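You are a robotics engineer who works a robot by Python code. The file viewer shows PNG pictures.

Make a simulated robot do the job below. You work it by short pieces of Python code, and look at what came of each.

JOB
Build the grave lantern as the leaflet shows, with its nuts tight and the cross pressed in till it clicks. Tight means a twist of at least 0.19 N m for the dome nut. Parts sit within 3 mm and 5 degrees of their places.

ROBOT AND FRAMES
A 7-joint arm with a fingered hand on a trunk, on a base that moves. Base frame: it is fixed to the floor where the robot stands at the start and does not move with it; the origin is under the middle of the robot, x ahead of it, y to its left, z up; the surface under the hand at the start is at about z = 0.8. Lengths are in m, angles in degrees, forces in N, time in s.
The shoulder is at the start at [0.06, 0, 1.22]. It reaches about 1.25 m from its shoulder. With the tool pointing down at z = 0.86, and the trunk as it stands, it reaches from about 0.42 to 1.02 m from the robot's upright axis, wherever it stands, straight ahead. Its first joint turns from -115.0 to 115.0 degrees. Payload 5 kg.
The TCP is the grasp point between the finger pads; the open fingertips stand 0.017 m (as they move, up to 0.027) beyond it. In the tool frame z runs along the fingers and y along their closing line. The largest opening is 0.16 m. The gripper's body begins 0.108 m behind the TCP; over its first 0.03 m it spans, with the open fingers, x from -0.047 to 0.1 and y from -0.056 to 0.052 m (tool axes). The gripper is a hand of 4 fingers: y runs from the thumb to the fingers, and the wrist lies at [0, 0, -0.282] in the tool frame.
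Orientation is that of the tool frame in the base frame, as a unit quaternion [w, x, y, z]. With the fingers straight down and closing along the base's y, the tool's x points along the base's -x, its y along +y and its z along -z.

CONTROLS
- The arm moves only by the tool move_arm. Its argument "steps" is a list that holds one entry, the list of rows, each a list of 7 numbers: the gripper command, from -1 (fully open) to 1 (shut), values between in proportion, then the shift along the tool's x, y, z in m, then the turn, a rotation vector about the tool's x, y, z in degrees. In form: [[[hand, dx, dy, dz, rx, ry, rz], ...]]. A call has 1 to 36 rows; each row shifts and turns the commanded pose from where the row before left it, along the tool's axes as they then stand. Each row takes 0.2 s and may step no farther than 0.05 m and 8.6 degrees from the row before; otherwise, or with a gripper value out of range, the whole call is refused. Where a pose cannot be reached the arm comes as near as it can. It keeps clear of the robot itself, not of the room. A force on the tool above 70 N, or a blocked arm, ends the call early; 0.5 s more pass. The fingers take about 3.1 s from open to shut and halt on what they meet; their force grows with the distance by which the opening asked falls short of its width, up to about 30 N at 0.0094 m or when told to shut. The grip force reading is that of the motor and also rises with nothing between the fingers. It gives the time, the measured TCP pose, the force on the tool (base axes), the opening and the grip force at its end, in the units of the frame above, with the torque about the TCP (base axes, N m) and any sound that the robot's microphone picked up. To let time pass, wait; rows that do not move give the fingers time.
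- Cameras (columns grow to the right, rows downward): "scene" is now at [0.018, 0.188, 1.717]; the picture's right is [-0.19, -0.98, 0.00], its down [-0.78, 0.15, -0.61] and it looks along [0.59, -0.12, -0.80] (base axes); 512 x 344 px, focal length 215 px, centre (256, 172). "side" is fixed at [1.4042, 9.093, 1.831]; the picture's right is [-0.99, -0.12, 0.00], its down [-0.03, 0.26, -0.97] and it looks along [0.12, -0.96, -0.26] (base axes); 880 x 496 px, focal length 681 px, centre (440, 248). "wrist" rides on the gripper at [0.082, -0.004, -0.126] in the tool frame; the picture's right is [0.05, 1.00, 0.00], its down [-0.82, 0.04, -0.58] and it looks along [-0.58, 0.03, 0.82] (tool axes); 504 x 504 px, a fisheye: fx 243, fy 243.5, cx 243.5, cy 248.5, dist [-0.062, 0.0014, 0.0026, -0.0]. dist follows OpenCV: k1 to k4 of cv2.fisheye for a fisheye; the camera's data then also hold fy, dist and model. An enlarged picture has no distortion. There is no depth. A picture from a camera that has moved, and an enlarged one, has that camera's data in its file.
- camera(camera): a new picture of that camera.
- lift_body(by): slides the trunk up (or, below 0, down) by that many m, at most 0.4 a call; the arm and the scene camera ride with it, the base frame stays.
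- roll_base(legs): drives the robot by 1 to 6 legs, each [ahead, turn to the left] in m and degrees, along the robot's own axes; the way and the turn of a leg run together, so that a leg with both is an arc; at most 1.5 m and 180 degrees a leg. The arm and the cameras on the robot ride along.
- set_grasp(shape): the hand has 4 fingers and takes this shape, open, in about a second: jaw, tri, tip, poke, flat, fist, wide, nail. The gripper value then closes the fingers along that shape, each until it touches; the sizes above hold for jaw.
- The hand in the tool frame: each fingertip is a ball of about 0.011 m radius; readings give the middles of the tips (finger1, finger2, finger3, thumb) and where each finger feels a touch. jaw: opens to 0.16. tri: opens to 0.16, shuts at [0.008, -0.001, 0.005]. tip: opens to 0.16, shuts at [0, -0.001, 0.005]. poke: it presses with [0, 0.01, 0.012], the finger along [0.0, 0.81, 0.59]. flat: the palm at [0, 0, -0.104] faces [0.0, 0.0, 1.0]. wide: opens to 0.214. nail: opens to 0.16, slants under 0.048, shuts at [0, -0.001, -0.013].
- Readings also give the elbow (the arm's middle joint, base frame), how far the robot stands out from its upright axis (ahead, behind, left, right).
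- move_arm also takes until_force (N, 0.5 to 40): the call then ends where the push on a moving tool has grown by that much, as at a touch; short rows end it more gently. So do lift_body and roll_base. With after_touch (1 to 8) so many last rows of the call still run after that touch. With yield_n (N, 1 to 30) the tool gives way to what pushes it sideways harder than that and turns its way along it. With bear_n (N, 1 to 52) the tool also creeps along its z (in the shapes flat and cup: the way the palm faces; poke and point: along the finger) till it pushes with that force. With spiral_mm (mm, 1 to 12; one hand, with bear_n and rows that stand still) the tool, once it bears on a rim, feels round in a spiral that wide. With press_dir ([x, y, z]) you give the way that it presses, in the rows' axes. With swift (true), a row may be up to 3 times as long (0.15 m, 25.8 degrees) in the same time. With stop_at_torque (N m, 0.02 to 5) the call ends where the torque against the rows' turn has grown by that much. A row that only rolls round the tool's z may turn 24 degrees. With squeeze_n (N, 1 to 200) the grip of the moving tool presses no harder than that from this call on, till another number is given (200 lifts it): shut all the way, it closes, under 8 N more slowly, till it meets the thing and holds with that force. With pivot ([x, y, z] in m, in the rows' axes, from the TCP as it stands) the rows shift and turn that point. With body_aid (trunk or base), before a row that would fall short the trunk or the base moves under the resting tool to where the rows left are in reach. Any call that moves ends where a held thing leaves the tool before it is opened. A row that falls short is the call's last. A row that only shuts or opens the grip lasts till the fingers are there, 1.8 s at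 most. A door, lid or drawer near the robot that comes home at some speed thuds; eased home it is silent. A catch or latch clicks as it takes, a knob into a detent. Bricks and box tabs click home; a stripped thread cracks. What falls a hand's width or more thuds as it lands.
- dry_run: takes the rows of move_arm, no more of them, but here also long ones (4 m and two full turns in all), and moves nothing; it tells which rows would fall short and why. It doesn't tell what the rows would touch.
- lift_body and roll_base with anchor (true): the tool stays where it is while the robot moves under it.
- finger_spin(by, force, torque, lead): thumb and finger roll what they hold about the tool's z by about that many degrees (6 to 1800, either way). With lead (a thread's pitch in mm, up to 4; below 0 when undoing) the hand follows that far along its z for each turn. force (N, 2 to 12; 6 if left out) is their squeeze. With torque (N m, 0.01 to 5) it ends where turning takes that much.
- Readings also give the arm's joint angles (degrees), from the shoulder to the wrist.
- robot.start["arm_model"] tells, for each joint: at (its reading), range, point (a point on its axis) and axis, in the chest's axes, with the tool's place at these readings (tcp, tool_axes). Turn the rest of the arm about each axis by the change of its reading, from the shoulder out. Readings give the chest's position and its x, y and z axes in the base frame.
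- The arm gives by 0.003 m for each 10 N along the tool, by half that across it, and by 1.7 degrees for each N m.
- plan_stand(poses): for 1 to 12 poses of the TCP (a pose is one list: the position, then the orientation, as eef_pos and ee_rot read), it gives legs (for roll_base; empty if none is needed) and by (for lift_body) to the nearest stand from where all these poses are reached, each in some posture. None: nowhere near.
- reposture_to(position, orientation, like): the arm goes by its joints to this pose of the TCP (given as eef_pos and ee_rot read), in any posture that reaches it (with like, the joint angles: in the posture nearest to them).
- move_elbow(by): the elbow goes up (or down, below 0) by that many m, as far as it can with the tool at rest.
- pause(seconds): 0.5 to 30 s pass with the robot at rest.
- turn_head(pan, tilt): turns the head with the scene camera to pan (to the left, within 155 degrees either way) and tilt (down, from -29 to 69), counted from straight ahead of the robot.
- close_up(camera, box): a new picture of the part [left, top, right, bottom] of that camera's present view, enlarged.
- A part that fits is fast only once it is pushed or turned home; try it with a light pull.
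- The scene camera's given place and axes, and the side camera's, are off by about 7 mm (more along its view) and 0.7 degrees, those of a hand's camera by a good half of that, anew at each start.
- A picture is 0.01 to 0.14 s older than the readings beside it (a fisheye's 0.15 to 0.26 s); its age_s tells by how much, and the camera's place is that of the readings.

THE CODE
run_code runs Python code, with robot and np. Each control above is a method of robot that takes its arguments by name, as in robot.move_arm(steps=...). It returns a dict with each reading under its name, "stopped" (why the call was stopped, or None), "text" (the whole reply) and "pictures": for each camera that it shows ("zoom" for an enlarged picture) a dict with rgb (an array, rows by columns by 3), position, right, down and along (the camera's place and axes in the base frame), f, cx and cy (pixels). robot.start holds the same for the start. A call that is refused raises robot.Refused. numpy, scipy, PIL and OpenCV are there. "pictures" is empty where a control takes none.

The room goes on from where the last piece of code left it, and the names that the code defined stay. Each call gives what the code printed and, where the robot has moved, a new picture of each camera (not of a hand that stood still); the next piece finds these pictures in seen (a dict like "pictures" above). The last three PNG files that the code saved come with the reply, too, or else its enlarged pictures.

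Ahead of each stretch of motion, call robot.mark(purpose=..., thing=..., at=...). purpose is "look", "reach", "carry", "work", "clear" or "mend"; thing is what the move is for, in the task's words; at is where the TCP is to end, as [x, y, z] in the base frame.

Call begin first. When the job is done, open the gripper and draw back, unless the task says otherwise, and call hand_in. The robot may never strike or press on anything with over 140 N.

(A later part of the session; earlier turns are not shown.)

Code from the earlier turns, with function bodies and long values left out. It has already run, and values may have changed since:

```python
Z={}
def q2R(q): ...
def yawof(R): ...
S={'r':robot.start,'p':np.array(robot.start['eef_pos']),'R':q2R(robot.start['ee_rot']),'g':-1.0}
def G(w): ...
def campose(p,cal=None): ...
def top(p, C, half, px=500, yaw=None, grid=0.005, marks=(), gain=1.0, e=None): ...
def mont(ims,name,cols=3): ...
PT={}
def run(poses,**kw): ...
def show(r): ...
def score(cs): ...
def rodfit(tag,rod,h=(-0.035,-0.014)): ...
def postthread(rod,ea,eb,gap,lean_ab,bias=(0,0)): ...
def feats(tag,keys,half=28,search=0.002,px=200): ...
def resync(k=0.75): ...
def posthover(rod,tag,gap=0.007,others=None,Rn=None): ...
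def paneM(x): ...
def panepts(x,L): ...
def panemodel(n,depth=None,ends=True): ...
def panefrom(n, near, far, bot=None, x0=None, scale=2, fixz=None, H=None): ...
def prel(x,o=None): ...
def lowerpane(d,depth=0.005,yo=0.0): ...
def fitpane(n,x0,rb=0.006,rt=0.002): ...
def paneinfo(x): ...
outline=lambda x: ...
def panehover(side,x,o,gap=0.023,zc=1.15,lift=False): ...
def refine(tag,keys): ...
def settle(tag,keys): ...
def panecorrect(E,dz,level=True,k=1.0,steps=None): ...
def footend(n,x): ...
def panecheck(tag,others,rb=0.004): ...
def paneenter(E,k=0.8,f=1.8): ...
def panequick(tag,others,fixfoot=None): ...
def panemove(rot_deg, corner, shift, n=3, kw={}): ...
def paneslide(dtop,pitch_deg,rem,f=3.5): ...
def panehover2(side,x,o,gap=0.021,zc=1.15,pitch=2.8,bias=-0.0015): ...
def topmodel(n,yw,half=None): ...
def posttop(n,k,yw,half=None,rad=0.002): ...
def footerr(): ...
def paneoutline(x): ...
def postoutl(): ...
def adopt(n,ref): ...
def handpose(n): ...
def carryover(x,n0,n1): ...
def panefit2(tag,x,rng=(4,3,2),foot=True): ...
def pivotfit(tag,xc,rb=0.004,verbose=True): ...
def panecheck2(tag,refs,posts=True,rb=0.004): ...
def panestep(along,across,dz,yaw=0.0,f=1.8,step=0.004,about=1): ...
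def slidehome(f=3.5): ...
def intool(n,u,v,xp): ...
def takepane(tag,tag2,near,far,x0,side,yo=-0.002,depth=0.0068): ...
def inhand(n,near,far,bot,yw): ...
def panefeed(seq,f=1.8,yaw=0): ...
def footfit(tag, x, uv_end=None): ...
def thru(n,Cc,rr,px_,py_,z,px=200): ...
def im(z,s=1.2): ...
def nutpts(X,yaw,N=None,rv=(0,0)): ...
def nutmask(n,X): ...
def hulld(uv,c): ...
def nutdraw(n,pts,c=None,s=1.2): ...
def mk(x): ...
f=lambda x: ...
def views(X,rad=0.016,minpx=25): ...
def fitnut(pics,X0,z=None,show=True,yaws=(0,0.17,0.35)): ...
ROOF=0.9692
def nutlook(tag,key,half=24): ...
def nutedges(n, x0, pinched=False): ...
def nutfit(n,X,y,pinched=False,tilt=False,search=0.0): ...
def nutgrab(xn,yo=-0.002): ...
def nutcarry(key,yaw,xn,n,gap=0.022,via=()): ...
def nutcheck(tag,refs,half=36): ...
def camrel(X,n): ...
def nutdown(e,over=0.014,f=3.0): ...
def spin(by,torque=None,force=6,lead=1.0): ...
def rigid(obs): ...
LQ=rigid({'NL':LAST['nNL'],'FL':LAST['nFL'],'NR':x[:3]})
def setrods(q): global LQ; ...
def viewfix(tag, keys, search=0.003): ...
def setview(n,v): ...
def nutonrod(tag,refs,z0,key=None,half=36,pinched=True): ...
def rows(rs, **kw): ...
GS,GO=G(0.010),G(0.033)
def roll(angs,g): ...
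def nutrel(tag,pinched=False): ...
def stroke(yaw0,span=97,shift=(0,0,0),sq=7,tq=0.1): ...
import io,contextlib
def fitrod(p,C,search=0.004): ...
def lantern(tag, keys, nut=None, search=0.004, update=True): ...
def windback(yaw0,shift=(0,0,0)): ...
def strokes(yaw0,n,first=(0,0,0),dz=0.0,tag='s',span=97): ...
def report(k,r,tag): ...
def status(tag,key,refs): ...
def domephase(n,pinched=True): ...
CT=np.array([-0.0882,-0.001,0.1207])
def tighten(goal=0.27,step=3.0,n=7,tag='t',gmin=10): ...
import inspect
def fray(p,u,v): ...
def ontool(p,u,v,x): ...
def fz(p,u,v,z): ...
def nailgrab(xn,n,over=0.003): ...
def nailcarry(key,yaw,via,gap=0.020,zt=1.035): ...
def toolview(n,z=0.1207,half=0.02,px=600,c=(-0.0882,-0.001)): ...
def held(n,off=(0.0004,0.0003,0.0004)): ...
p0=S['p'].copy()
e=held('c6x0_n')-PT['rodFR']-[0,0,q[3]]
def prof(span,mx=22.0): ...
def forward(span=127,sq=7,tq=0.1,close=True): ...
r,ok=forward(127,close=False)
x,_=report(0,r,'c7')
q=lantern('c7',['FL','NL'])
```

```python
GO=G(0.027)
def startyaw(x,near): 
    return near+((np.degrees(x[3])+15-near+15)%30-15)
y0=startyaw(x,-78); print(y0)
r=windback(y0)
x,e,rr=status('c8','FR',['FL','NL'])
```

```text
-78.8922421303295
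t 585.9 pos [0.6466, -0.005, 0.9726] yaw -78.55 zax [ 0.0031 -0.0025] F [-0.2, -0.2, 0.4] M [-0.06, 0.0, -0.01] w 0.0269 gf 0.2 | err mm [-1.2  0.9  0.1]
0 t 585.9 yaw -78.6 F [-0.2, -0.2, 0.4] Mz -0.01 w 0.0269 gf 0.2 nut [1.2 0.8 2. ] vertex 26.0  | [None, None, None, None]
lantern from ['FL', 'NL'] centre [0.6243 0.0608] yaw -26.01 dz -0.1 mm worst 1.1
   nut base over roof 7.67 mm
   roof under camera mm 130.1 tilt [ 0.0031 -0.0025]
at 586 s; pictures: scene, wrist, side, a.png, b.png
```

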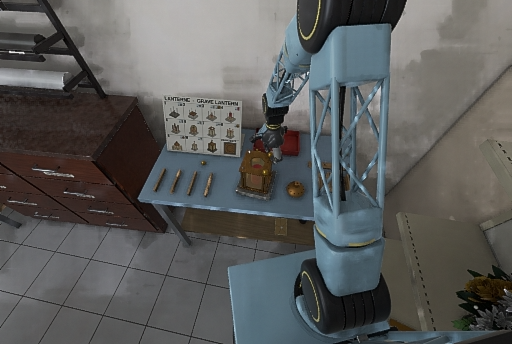

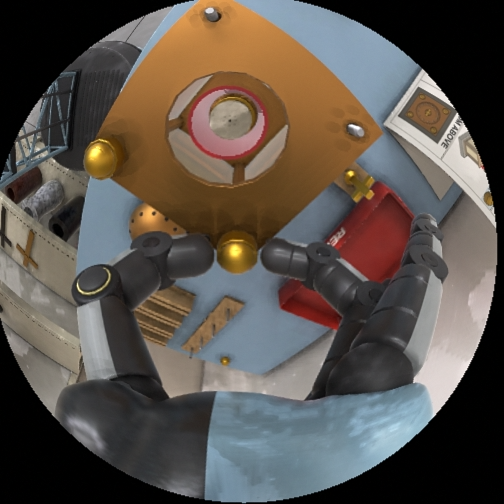

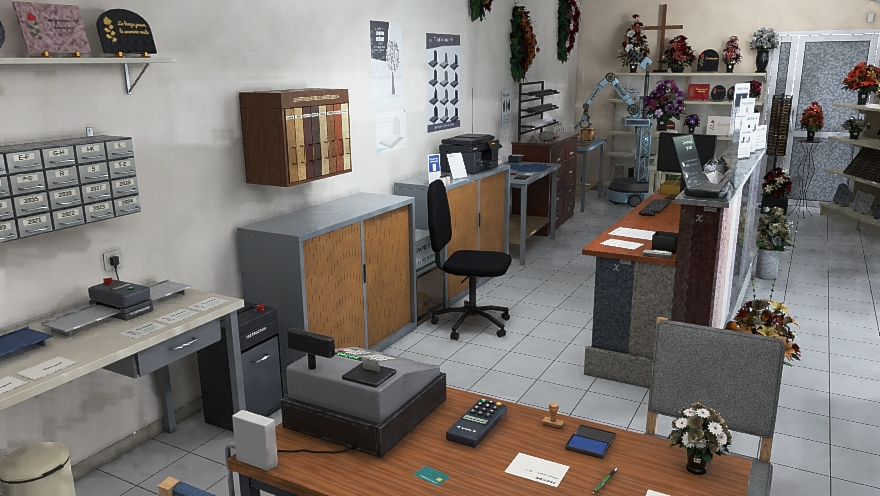

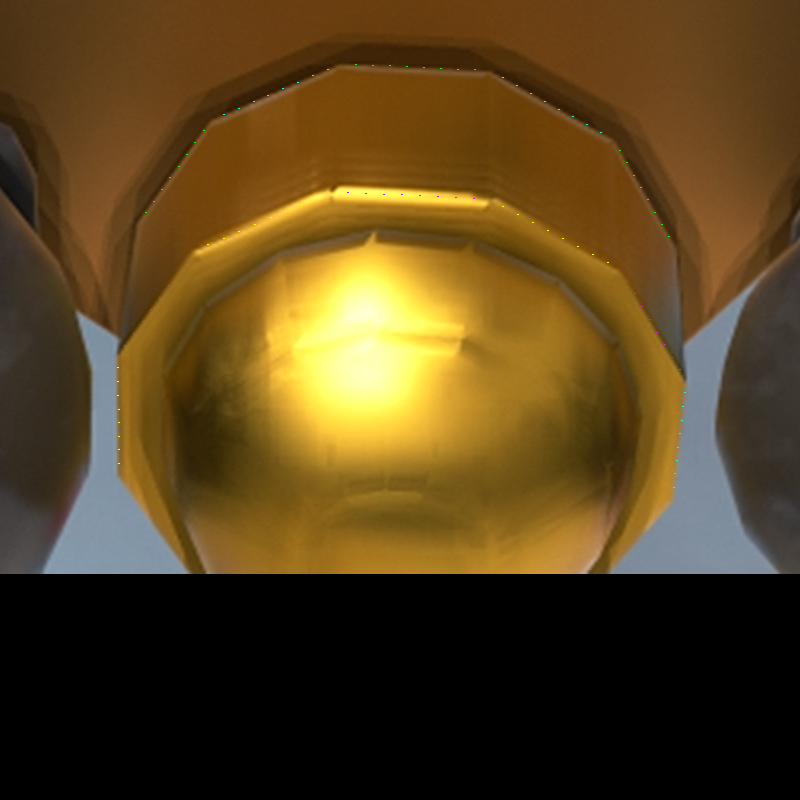

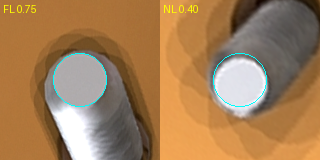

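```python
GO=G(0.030)
def quiet(f,*a,**k):
    with contextlib.redirect_stdout(io.StringIO()): return f(*a,**k)
def stat(tag,key,refs):
    x,e=quiet(nutrel,tag,False); q=quiet(lantern,tag,refs,(key,x[:3])); rr=campose(Z[tag+'_n'])[0][2]-(ROOF+q[3]); b=x[2]-ROOF-q[3]
    print(tag,'open: nut',np.round(e*1000,1),'vertex %.1f'%(np.degrees(x[3])%30),'base over roof %.2f'%(b*1000),'roof under cam %.1f'%(rr*1000),'lantern',np.round(q[:3],4)); return x,e,rr,b
def corr(e,rr,db=0.0006):
    s=np.array([e[0],e[1],min(e[2]-0.0009,rr-0.1259)]); s[np.abs(s)<db]=0; return np.clip(s*0.8,-0.002,0.002)
def stroke(shift,span,tag,sq=7):
    rs=([[S['g'],*shift,0,0,0]] if np.any(shift) else [])+[[GS,0,0,0,0,0,0]]
    r=quiet(rows,rs,squeeze_n=sq)
    if r['gripper_force']<4 and not r['stopped']: r=quiet(rows,[[GS,0,0,0,0,0,0]]*2)
    ok=not r['stopped'] and np.linalg.norm(r['contact_force'])<8
    if ok: r,ok=quiet(forward,span,close=False)
    x,e=report(0,r,tag); return r,x,ok
def cycle(key,refs,near,span,n,tag,e,rr):
    for k in range(n):
        r,x,ok=stroke(corr(e,rr),span,tag+str(k))
        if not ok: return x,e,rr,False
        r=quiet(windback,startyaw(x,near))
        x,e,rr,b=stat(tag+str(k)+'o',key,refs)
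        if r['stopped'] or np.linalg.norm(r['contact_force'])>3 or np.abs(e).max()>0.004: show(r); return x,e,rr,False
    return x,e,rr,True
x,e,rr,ok=cycle('FR',['FL','NL'],-78,125,3,'d',e,rr)
```

```text
0 t 589.5 yaw 156.2 F [1.0, -4.3, 0.1] Mz 0.02 w 0.0189 gf 6.9 nut [0.7 1.1 0.7] vertex 20.2  | [None, [-0.0008, 0.0118, -0.0111], None, [0.001, -0.0114, -0.0149]]
d0o open: nut [-0.4  0.1  1.6] vertex 22.1 base over roof 1.62 roof under cam 123.4 lantern [  0.6243   0.0616 -27.0593]
0 t 596.9 yaw 150.0 F [0.9, -6.6, 0.4] Mz 0.01 w 0.0182 gf 6.4 nut [-0.4  0.7  3.1] vertex 6.8  | [None, [-0.0001, 0.0113, -0.0102], None, [0.0006, -0.0123, -0.0118]]
d1o open: nut [-0.4 -1.2  2.7] vertex 10.2 base over roof 11.93 roof under cam 135.4 lantern [  0.6287   0.0608 -30.1448]
0 t 604.3 yaw 166.7 F [0.7, -3.0, 1.6] Mz 0.02 w 0.0183 gf 7.0 nut [0.6 1.3 2.3] vertex 10.4  | [None, [0.0, 0.0113, -0.0123], None, [-0.0005, -0.0115, -0.0137]]
d2o open: nut [ 0.3 -0.9  2. ] vertex 10.3 base over roof 15.59 roof under cam 138.2 lantern [  0.6304   0.061  -32.7801]
at 607 s; pictures: scene, wrist, side, a.png, b.png
```

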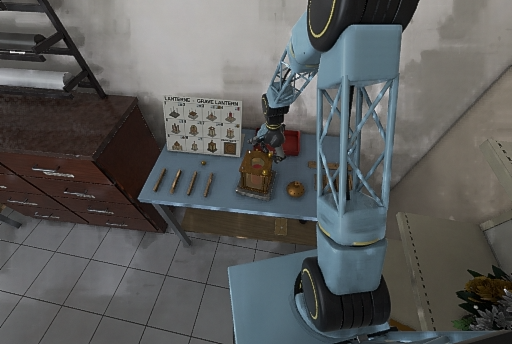

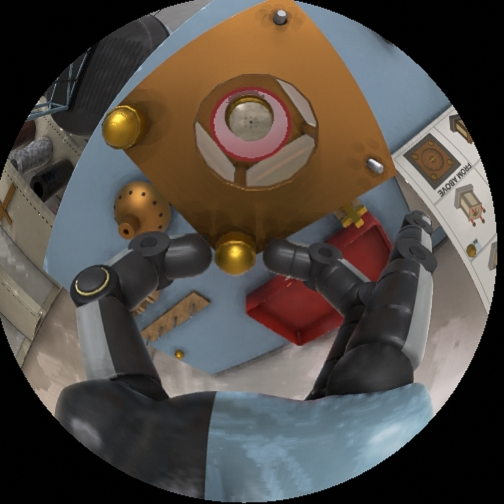

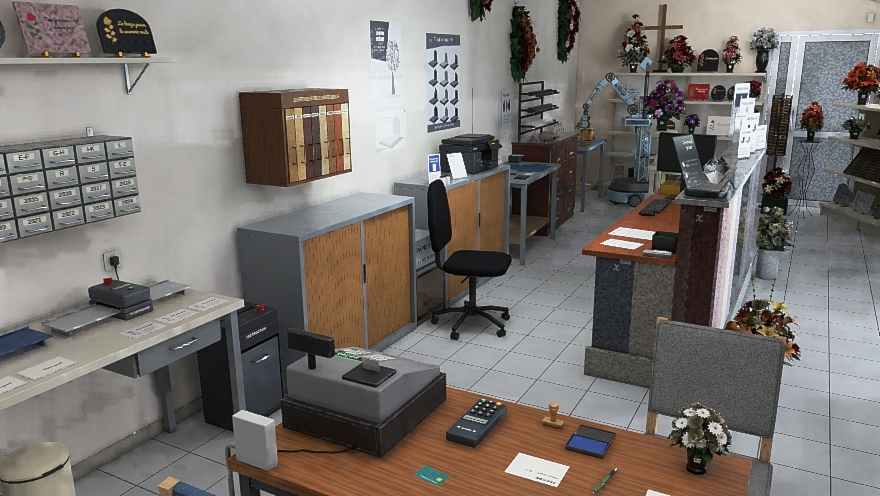

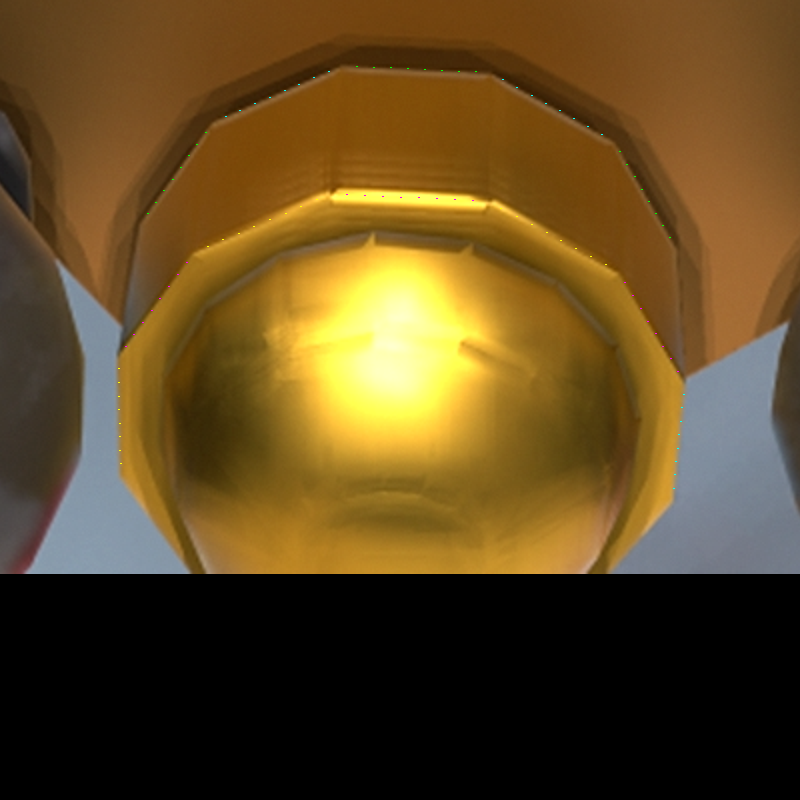

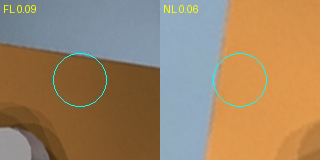

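```python
src=inspect.getsource(lantern).replace("if s>0.08:","if s>0.3:").replace("    def P3(q,k)","    if not obs: update=False\n    def P3(q,k)")
exec(src)
setrods([0.6243,0.0608,-26.0])
x,e=nutrel('d3',False); q=lantern('d3',['FL','NL'],('FR',x[:3]),search=0.007); print((campose(Z['d3_n'])[0][2]-(ROOF+q[3]))*1000)
ims=[]
for n in ['c8_rodFL','c8_rodNL','d0o_rodFL','d0o_rodNL','d3_rodFL','d3_rodNL']:
    if n in Z: ims.append(top(Z[n],PT['rod'+n[-2:]],0.012,300,grid=0.005))
mont(ims,'a.png',3)
```

```text
edgefit median px 0.18
nut [ 0.6456 -0.0075  0.9763] in tool mm [-1.4583 -1.5294 -3.829 ] flat vs pinch -0.6 tilt [0. 0.]
   from pinch centre mm [ 0.3 -0.9  2. ] vertex yaw 10.3
lantern from ['FL'] centre [0.6224 0.0594] yaw -25.90 dz 0.5 mm worst 0.6
   nut base over roof 6.61 mm
129.22173101877266
at 607 s; pictures: b.png, a.png
```

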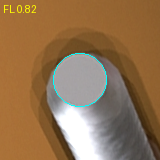

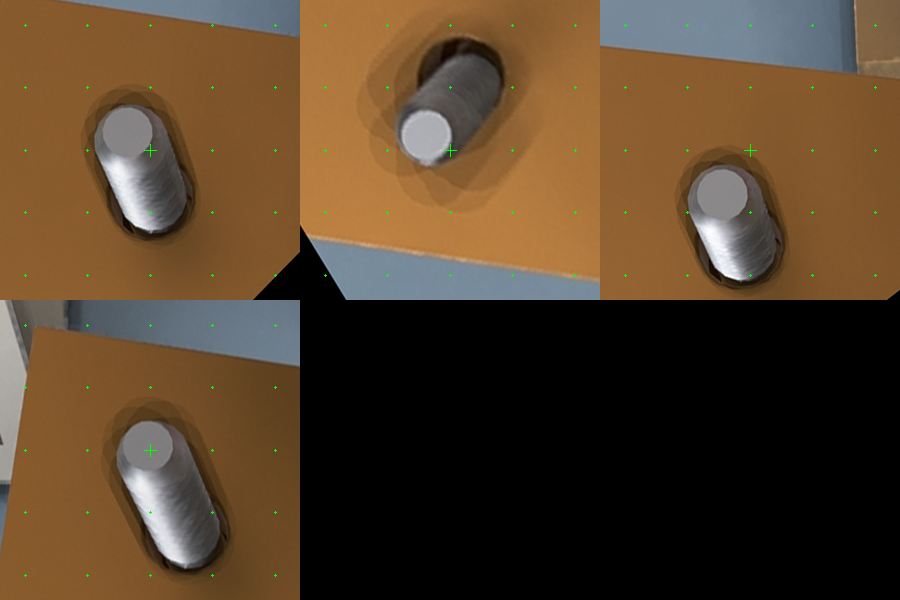

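```python
def stat(tag,key,refs):
    x,e=quiet(nutrel,tag,False); L0=LQ.copy(); s=''
    if refs:
        setrods(np.r_[L0[:2]+(x[:2]-PT['rod'+key][:2]),L0[2]]); q=quiet(lantern,tag,refs,(key,x[:3]),search=0.005,update=False); setrods(L0)
        s='base over roof %.2f roof under cam %.1f lantern %s'%((x[2]-ROOF-q[3])*1000,(campose(Z[tag+'_n'])[0][2]-ROOF-q[3])*1000,np.round(q[:3],4))
    print(tag,'open: nut',np.round(e*1000,1),'at',np.round(x[:3],4),'vertex %.1f'%(np.degrees(x[3])%30),s); return x,e
def corr(e,db=0.0005,ez=0.0010):
    s=np.array([e[0],e[1],e[2]-ez]); s[np.abs(s)<db]=0; return np.clip(s*0.8,-0.002,0.002)
def cycle(key,refs,near,span,n,tag,e):
    for k in range(n):
        r,x,ok=stroke(corr(e),span,tag+str(k))
        if not ok: return x,e,False
        r=quiet(windback,startyaw(x,near))
        x,e=stat(tag+str(k)+'o',key,refs)
        if r['stopped'] or np.linalg.norm(r['contact_force'])>3 or np.abs(e).max()>0.004: show(r); return x,e,False
    return x,e,True
setrods([0.6235,0.060,-26.0])
x,e,ok=cycle('FR',['FL','NL'],-83,125,4,'e',e)
```

```text
0 t 611.0 yaw 170.1 F [1.3, -3.1, 0.0] Mz 0.01 w 0.0194 gf 7.3 nut [1.1 0.9 2.3] vertex 4.8  | [None, [-0.0013, 0.012, -0.0127], None, [0.0005, -0.0121, -0.0141]]
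e0o open: nut [0.5 1.7 1.9] at [ 0.6469 -0.0066  0.9768] vertex 6.4 base over roof 7.01 roof under cam 129.1 lantern [  0.6219   0.0598 -24.2596]
0 t 617.5 yaw 164.8 F [0.8, -3.5, -0.3] Mz 0.01 w 0.0198 gf 7.1 nut [1.  1.3 1. ] vertex 24.2  | [None, [0.0002, 0.0118, -0.0122], None, [-0.0001, -0.0116, -0.0148]]
e1o open: nut [-1.5 -0.1  1.3] at [ 0.6459 -0.0074  0.9756] vertex 24.7 base over roof 5.72 roof under cam 127.5 lantern [  0.6227   0.0596 -25.8213]
0 t 624.1 yaw 153.8 F [1.3, -3.5, -0.7] Mz 0.02 w 0.019 gf 7.0 nut [0.1 1.1 1. ] vertex 12.1  | [None, [0.0003, 0.0101, -0.012], None, [-0.0001, -0.012, -0.015]]
e2o open: nut [ 0.6 -0.5  1.5] at [ 0.6484 -0.006   0.975 ] vertex 12.0 base over roof 5.34 roof under cam 127.5 lantern [  0.6249   0.0608 -25.6086]
0 t 631.5 yaw 141.7 F [-1.3, -2.2, -0.6] Mz 0.04 w 0.0181 gf 7.0 nut [1.  1.2 1.5] vertex 29.8  | [None, [0.0003, 0.0122, -0.0111], None, [0.0002, -0.0111, -0.0139]]
e3o open: nut [0.5 0.1 1.1] at [ 0.6476 -0.0065  0.9742] vertex 29.6 base over roof 5.46 roof under cam 126.9 lantern [  0.6242   0.0602 -25.676 ]
at 635 s; pictures: scene, wrist, side, a.png, b.png
```

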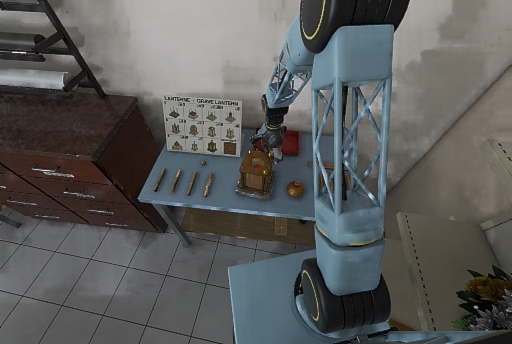

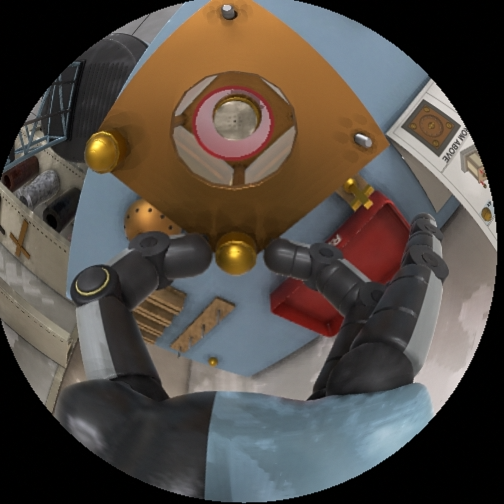

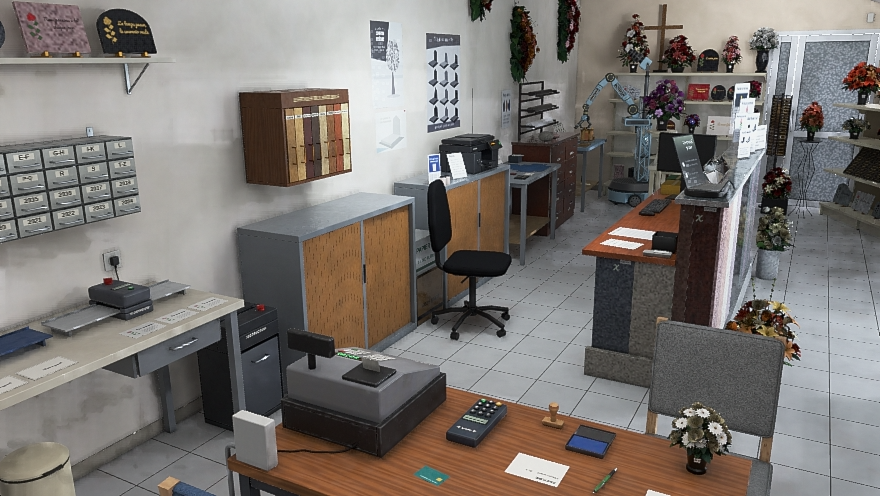

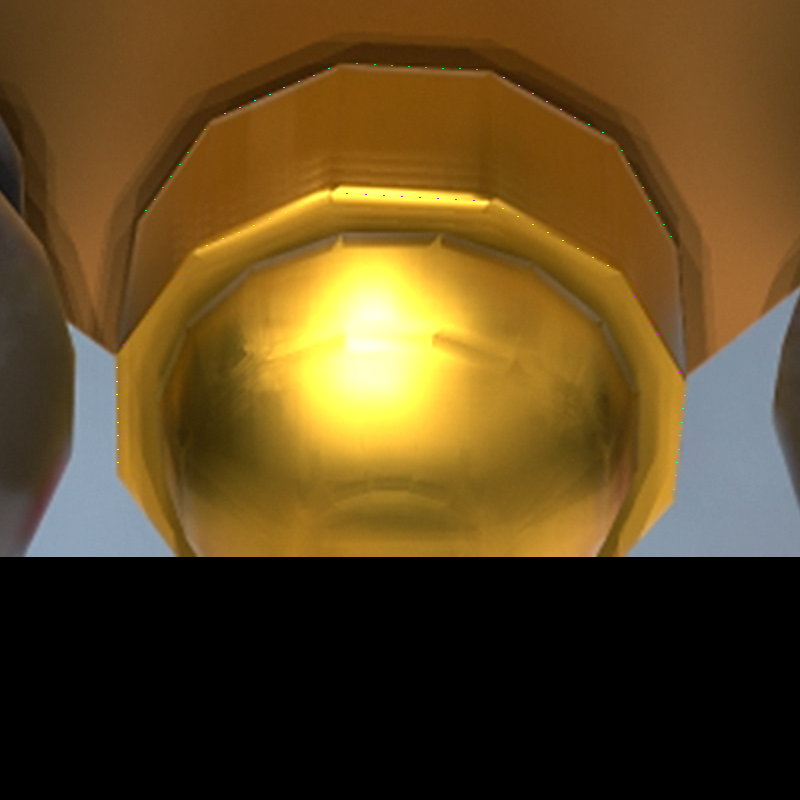

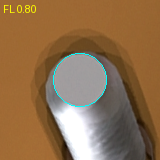

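```python
def cycle(key,refs,near,span,n,tag,e,sq=7):
    for k in range(n):
        r,x,ok=stroke(corr(e),span,tag+str(k),sq)
        if not ok: return x,e,False
        r=quiet(windback,startyaw(x,near))
        x,e=stat(tag+str(k)+'o',key,refs)
        if r['stopped'] or np.linalg.norm(r['contact_force'])>3 or np.abs(e).max()>0.004: show(r); return x,e,False
    return x,e,True
x,e,ok=cycle('FR',['FL','NL'],-83,125,2,'f',e,7)
if ok: x,e,ok=cycle('FR',['FL','NL'],-83,125,2,'g',e,13)
```

```text
0 t 638.7 yaw 159.5 F [-0.2, -4.0, 0.0] Mz 0.01 w 0.0191 gf 7.3 nut [-0.   1.1  1.1] vertex 8.3  | [None, [-0.0012, 0.012, -0.0117], None, [0.001, -0.0111, -0.0147]]
f0o open: nut [-0.7  1.   0.9] at [ 0.6469 -0.007   0.975 ] vertex 8.5 base over roof 4.83 roof under cam 126.3 lantern [  0.6229   0.0596 -25.2594]
0 t 644.8 yaw 138.2 F [-2.3, -3.0, 0.3] Mz 0.03 w 0.0184 gf 7.2 nut [-0.4  1.   1.5] vertex 14.4  | [None, [-0.0008, 0.0125, -0.0115], None, [0.0008, -0.0109, -0.0144]]
f1o open: nut [ 1.  -0.7  2.6] at [ 0.6468 -0.0048  0.9742] vertex 14.7 base over roof 4.72 roof under cam 127.9 lantern [  0.6229   0.062  -25.2927]
0 t 652.3 yaw 144.4 F [-1.4, -4.2, -0.2] Mz -0.02 w 0.0177 gf 13.1 nut [0.4 1.  1. ] vertex 8.0  | [None, [-0.0012, 0.0107, -0.0121], None, [0.0002, -0.0123, -0.0137]]
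g0o open: nut [-0.6 -0.4  1. ] at [ 0.6481 -0.0075  0.9748] vertex 7.4 base over roof 4.89 roof under cam 126.6 lantern [  0.6252   0.0595 -26.0161]
0 t 660.0 yaw 137.8 F [-1.3, -4.9, 0.7] Mz 0.03 w 0.0193 gf 12.4 nut [-0.8  0.3  1.5] vertex 5.3  | [None, [-0.0014, 0.0126, -0.012], None, [-0.0019, -0.0113, -0.0132]]
g1o open: nut [ 1.1 -0.3  2. ] at [ 0.6473 -0.0067  0.9726] vertex 5.7 base over roof 3.38 roof under cam 125.6 lantern [  0.6235   0.06   -25.3794]
at 664 s; pictures: scene, wrist, side, a.png, b.png
```

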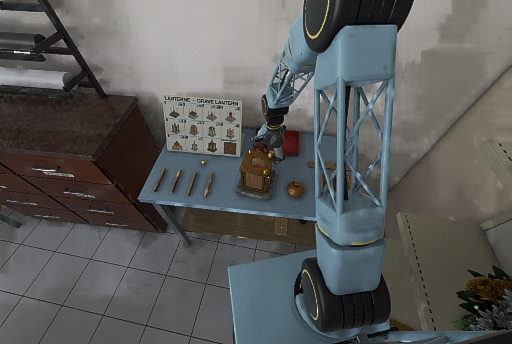

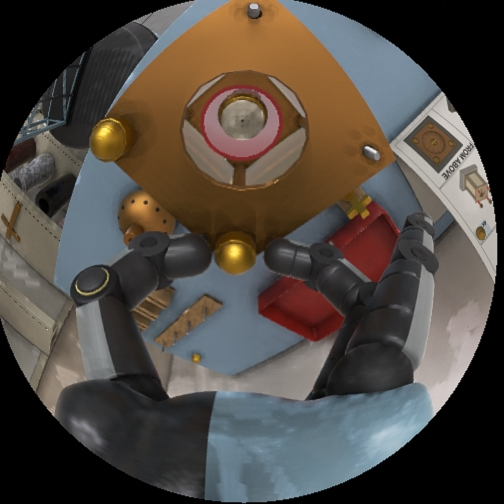

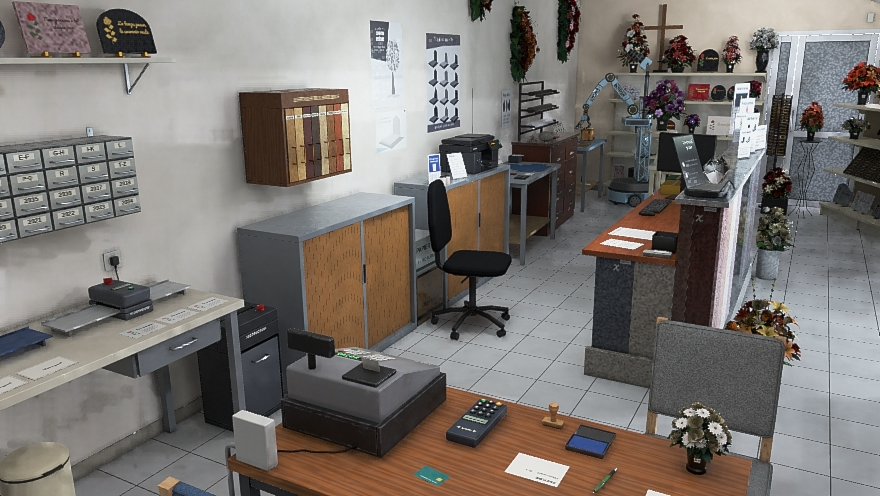

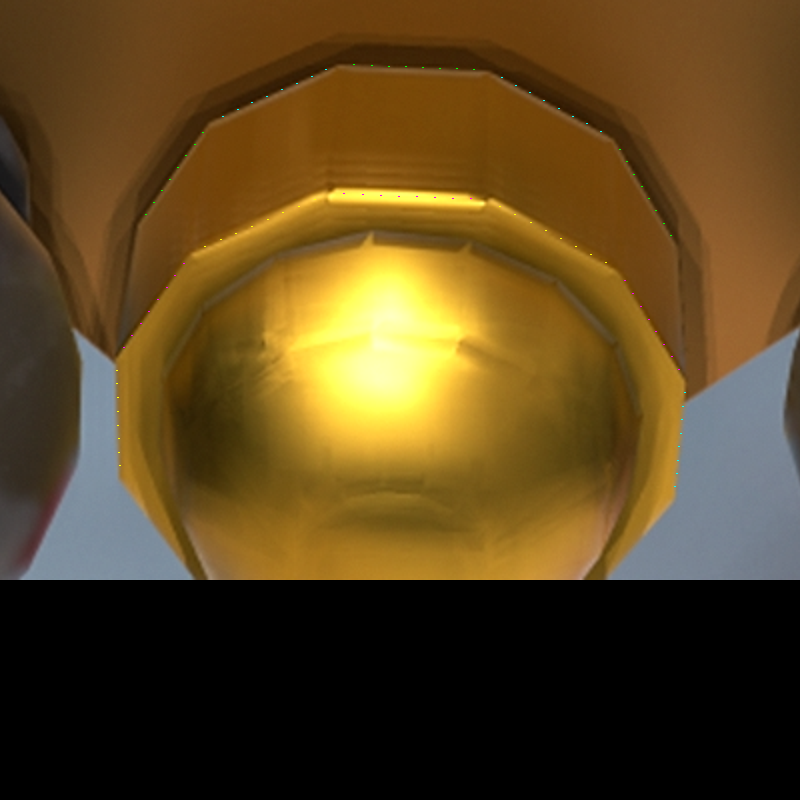

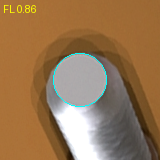

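```python
x,e,ok=cycle('FR',['FL','NL'],-83,125,2,'i',e,13)
```

```text
0 t 667.7 yaw 165.2 F [-0.9, -3.0, -0.6] Mz 0.07 w 0.0183 gf 13.5 nut [0.4 1.  0.9] vertex 1.0  | [None, [-0.0004, 0.012, -0.0124], None, [0.0009, -0.0116, -0.0145]]
i0o open: nut [ 2.8 -0.4  1.9] at [ 0.6473 -0.0056  0.9728] vertex 2.3 base over roof 3.91 roof under cam 125.9 lantern [  0.6215   0.0605 -23.6434]
t 670.6 pos [0.6484, -0.0067, 0.969] yaw -73.58 zax [ 0.0024 -0.0068] F [4.0, -4.3, 0.4] M [0.08, 0.04, -0.16] w 0.0326 gf 0.0 | err mm [ 0.5 -1.8  0.8]
   >> touch: [-, [0.0055, 0.0238, -0.0004], -, -]
at 671 s; pictures: scene, wrist, side, a.png, b.png
```

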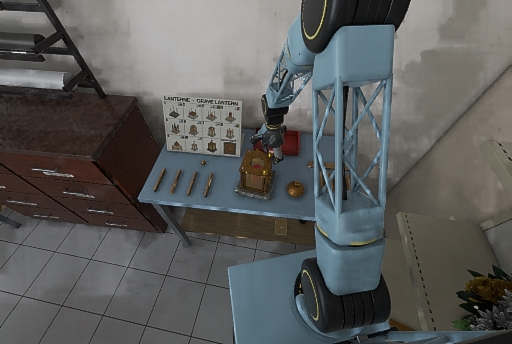

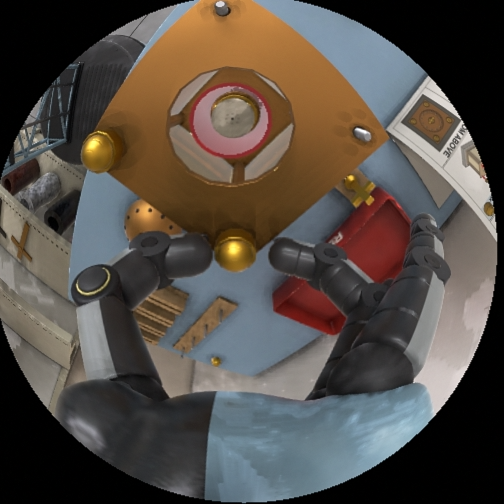

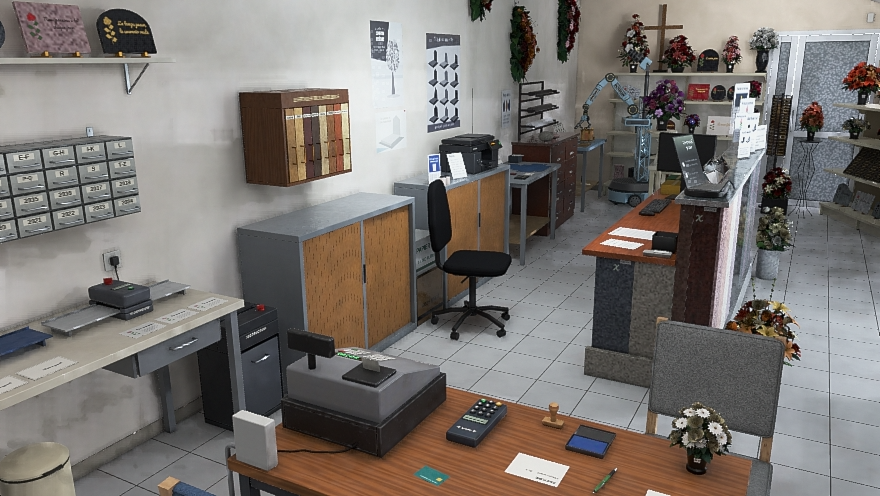

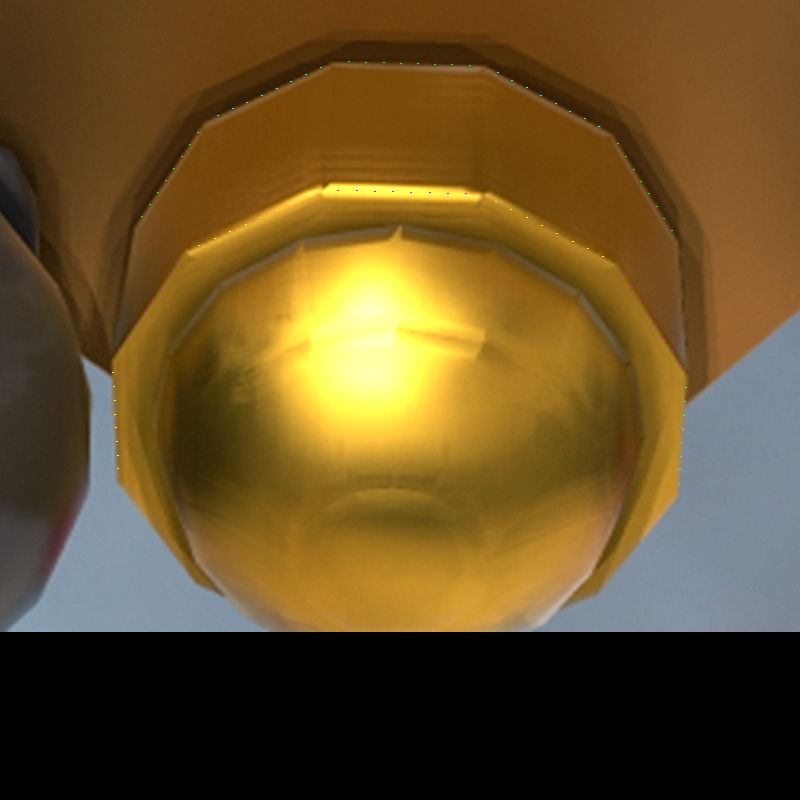

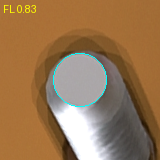

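```python
robot.mark(purpose="mend",thing="dome nut",at=[0.648,-0.006,0.970])
d=(yawof(S['R'])-(-102.7)); print(d)
r=rows([[GO,0,0,-0.0012,0,0,6.0]]+roll([(d-6)*0.6,(d-6)*0.4],GO))
x,e=stat('j0','FR',['FL','NL'])
```

```text
28.746340040477776
t 671.6 pos [0.647, -0.0033, 0.9705] yaw -102.66 zax [ 0.0012 -0.0016] F [-0.9, 0.5, -0.1] M [-0.02, -0.02, 0.01] w 0.0308 gf 0.0 | err mm [-0.9  1.6  1.1]
j0 open: nut [-1.8  1.2  2.5] at [ 0.6475 -0.006   0.9737] vertex 29.3 base over roof 3.73 roof under cam 126.8 lantern [  0.625    0.061  -26.3556]
at 672 s; pictures: scene, wrist, side, a.png, b.png
```

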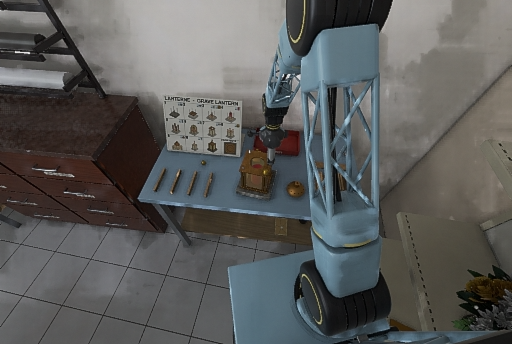

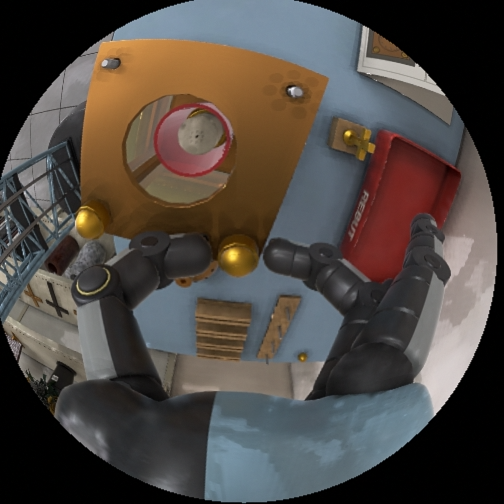

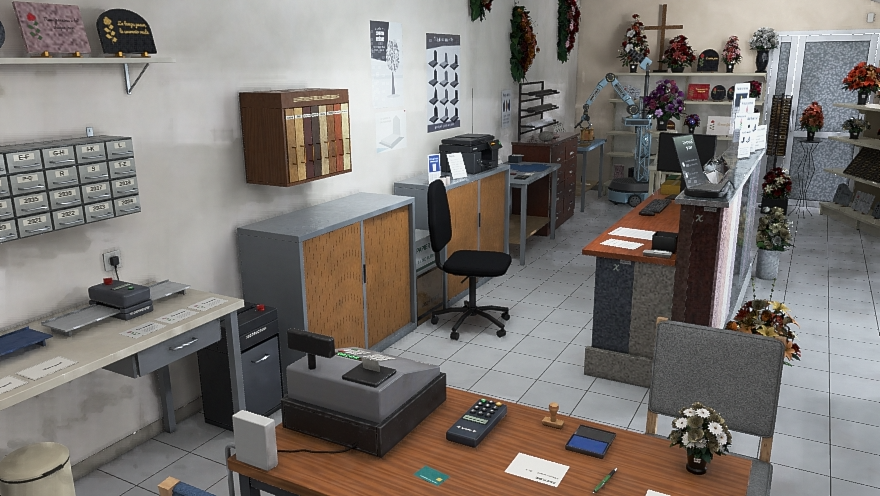

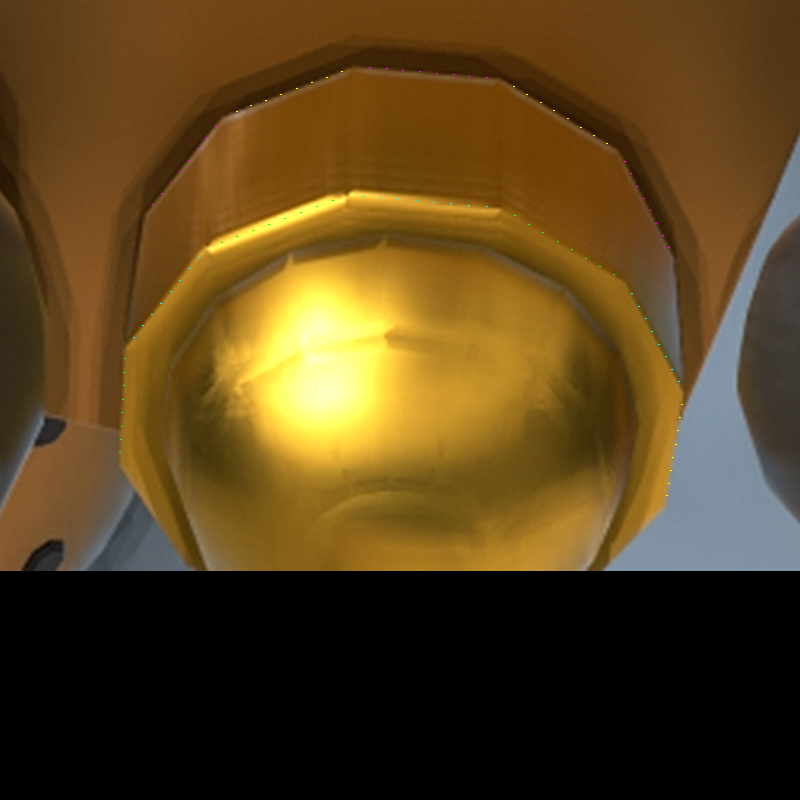

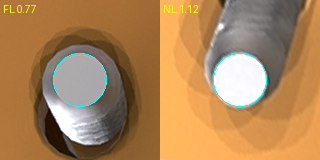

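```python
robot.mark(purpose="work",thing="dome nut",at=[0.6475,-0.0055,0.969])
r=rows([[GO,-0.0015,0.0009,0.0012,0,0,3.0]])
x,e=stat('j1','FR',['FL','NL'])
if np.abs(e[:2]).max()<0.0013 and e[2]<0.0019:
    r=rows([[1,0,0,0,0,0,0]]*3,squeeze_n=200); x,e=report(0,r,'j2')
```

```text
t 672.2 pos [0.6481, -0.0055, 0.9685] yaw -105.53 zax [-0.0016 -0.0012] F [0.1, -0.1, -1.1] M [0.01, 0.03, 0.0] w 0.0308 gf 0.0 | err mm [-0.3  1.   0.3]
j1 open: nut [0.4 0.3 2.6] at [ 0.6479 -0.0064  0.9721] vertex 28.4 base over roof 3.51 roof under cam 126.7 lantern [  0.6264   0.0609 -27.3364]
at 672 s; pictures: scene, wrist, side, a.png, b.png
```

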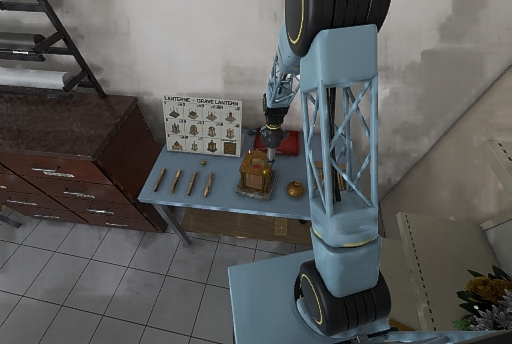

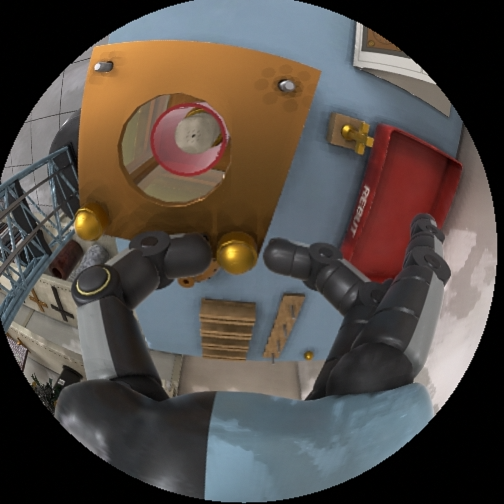

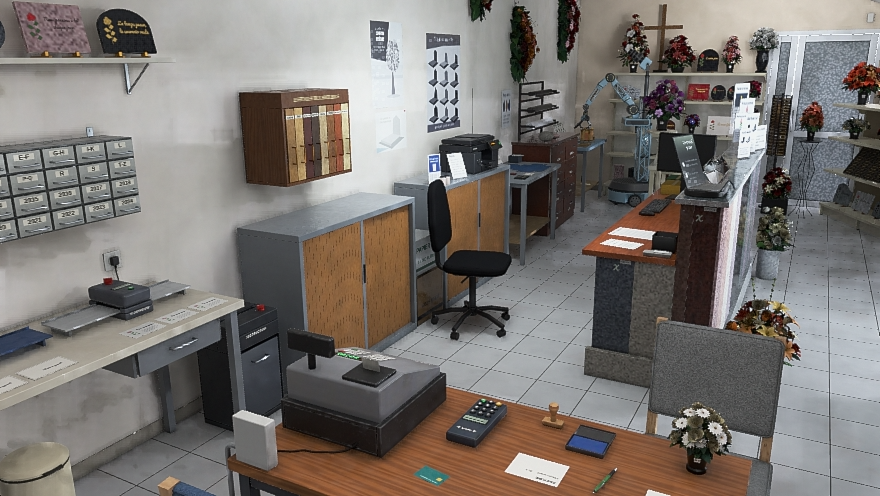

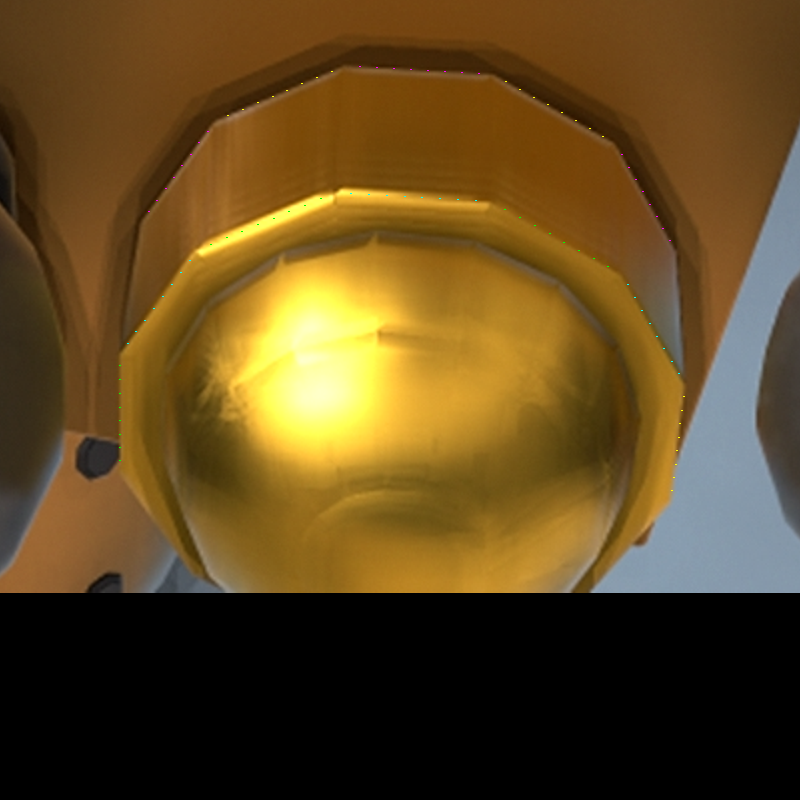

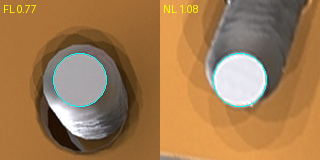

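```python
r=rows([[GO,0,0,0.0011,0,0,1.0]])
x,e=stat('j3','FR',['FL','NL'])
if np.abs(e[:2]).max()<0.0014 and 0.0006<e[2]<0.002:
    r=rows([[1,0,0,0,0,0,0]]*3,squeeze_n=200); x,e=report(0,r,'j4')
```

```text
t 672.7 pos [0.6461, -0.0048, 0.9694] yaw -106.51 zax [-0.0032 -0.0024] F [0.6, 0.2, 1.0] M [0.0, 0.03, 0.0] w 0.0309 gf 0.0 | err mm [-2.3  1.7  2.3]
j3 open: nut [1.4 0.3 0.7] at [ 0.6475 -0.0066  0.9742] vertex 29.8 base over roof 3.88 roof under cam 125.0 lantern [  0.6245   0.0602 -26.0719]
t 674.1 pos [0.6455, -0.0064, 0.9695] yaw -106.42 zax [-0.0032 -0.0024] F [-5.8, -1.6, 4.7] M [0.0, -0.01, 0.1] w 0.0212 gf 0.0 | err mm [-2.9  0.1  2.4]
   >> mean force: [-1.78, -0.95, 1.75]
0 t 674.1 yaw -106.4 F [-5.8, -1.6, 4.7] Mz 0.1 w 0.0212 gf 0.0 nut [2.3 2.3 1.6] vertex 24.3  | [None, None, None, None]
at 674 s; pictures: scene, wrist, side, b.png, a.png
```

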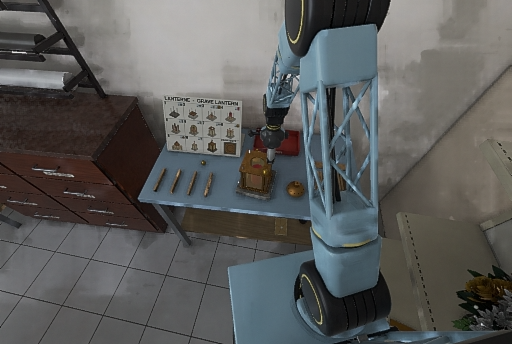

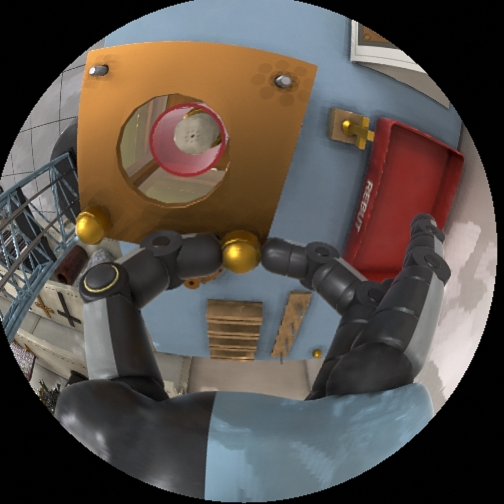

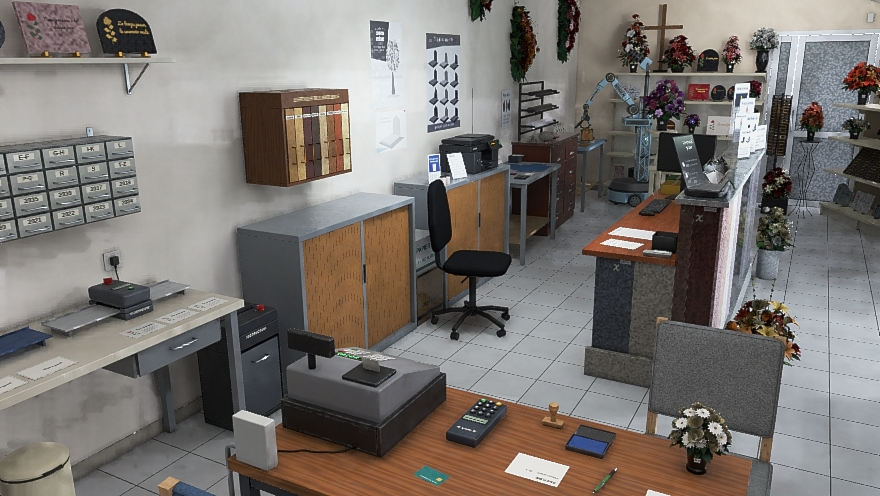

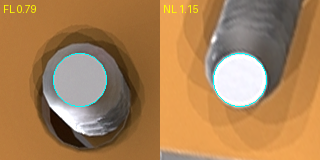

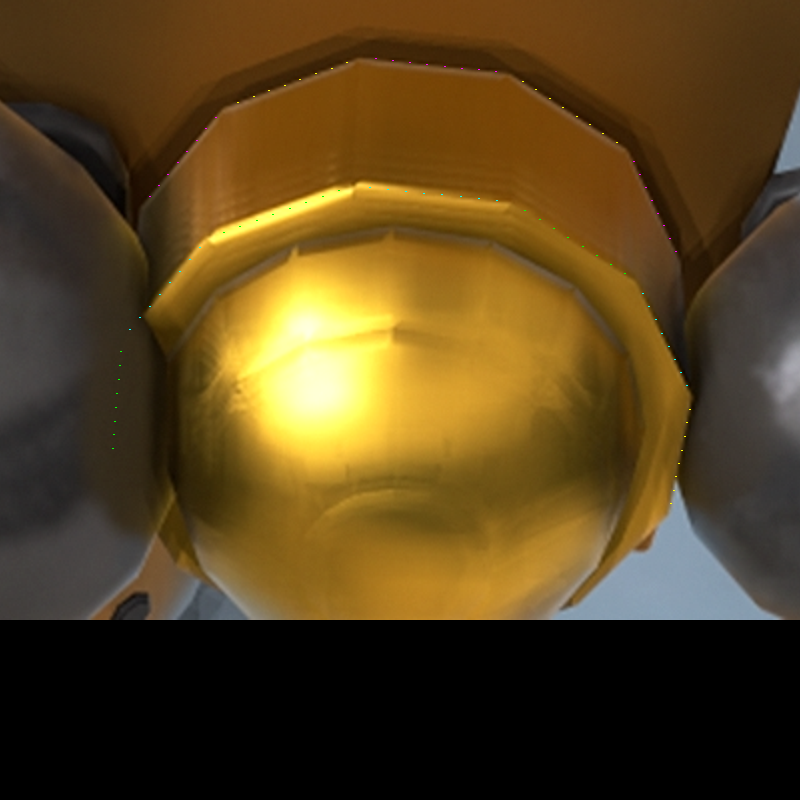

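```python
robot.mark(purpose="mend",thing="dome nut",at=[0.6475,-0.0055,0.970])
r=rows([[GO,0,0,0,0,0,0],[GO,0.0007,0,-0.0015,0,0,3.0]])
x,e=stat('j5','FR',['FL','NL'])
```

```text
t 676.1 pos [0.6476, -0.0049, 0.9699] yaw -109.38 zax [-0.0033 -0.0023] F [-0.1, 0.0, 0.0] M [-0.02, 0.04, 0.0] w 0.0285 gf 0.0 | err mm [-1.   1.   1.3]
j5 open: nut [1.3 1.3 1.3] at [ 0.6485 -0.0055  0.9734] vertex 21.9 base over roof 3.86 roof under cam 125.6 lantern [  0.6268   0.0617 -27.0785]
at 676 s; pictures: scene, wrist, side, a.png, b.png
```

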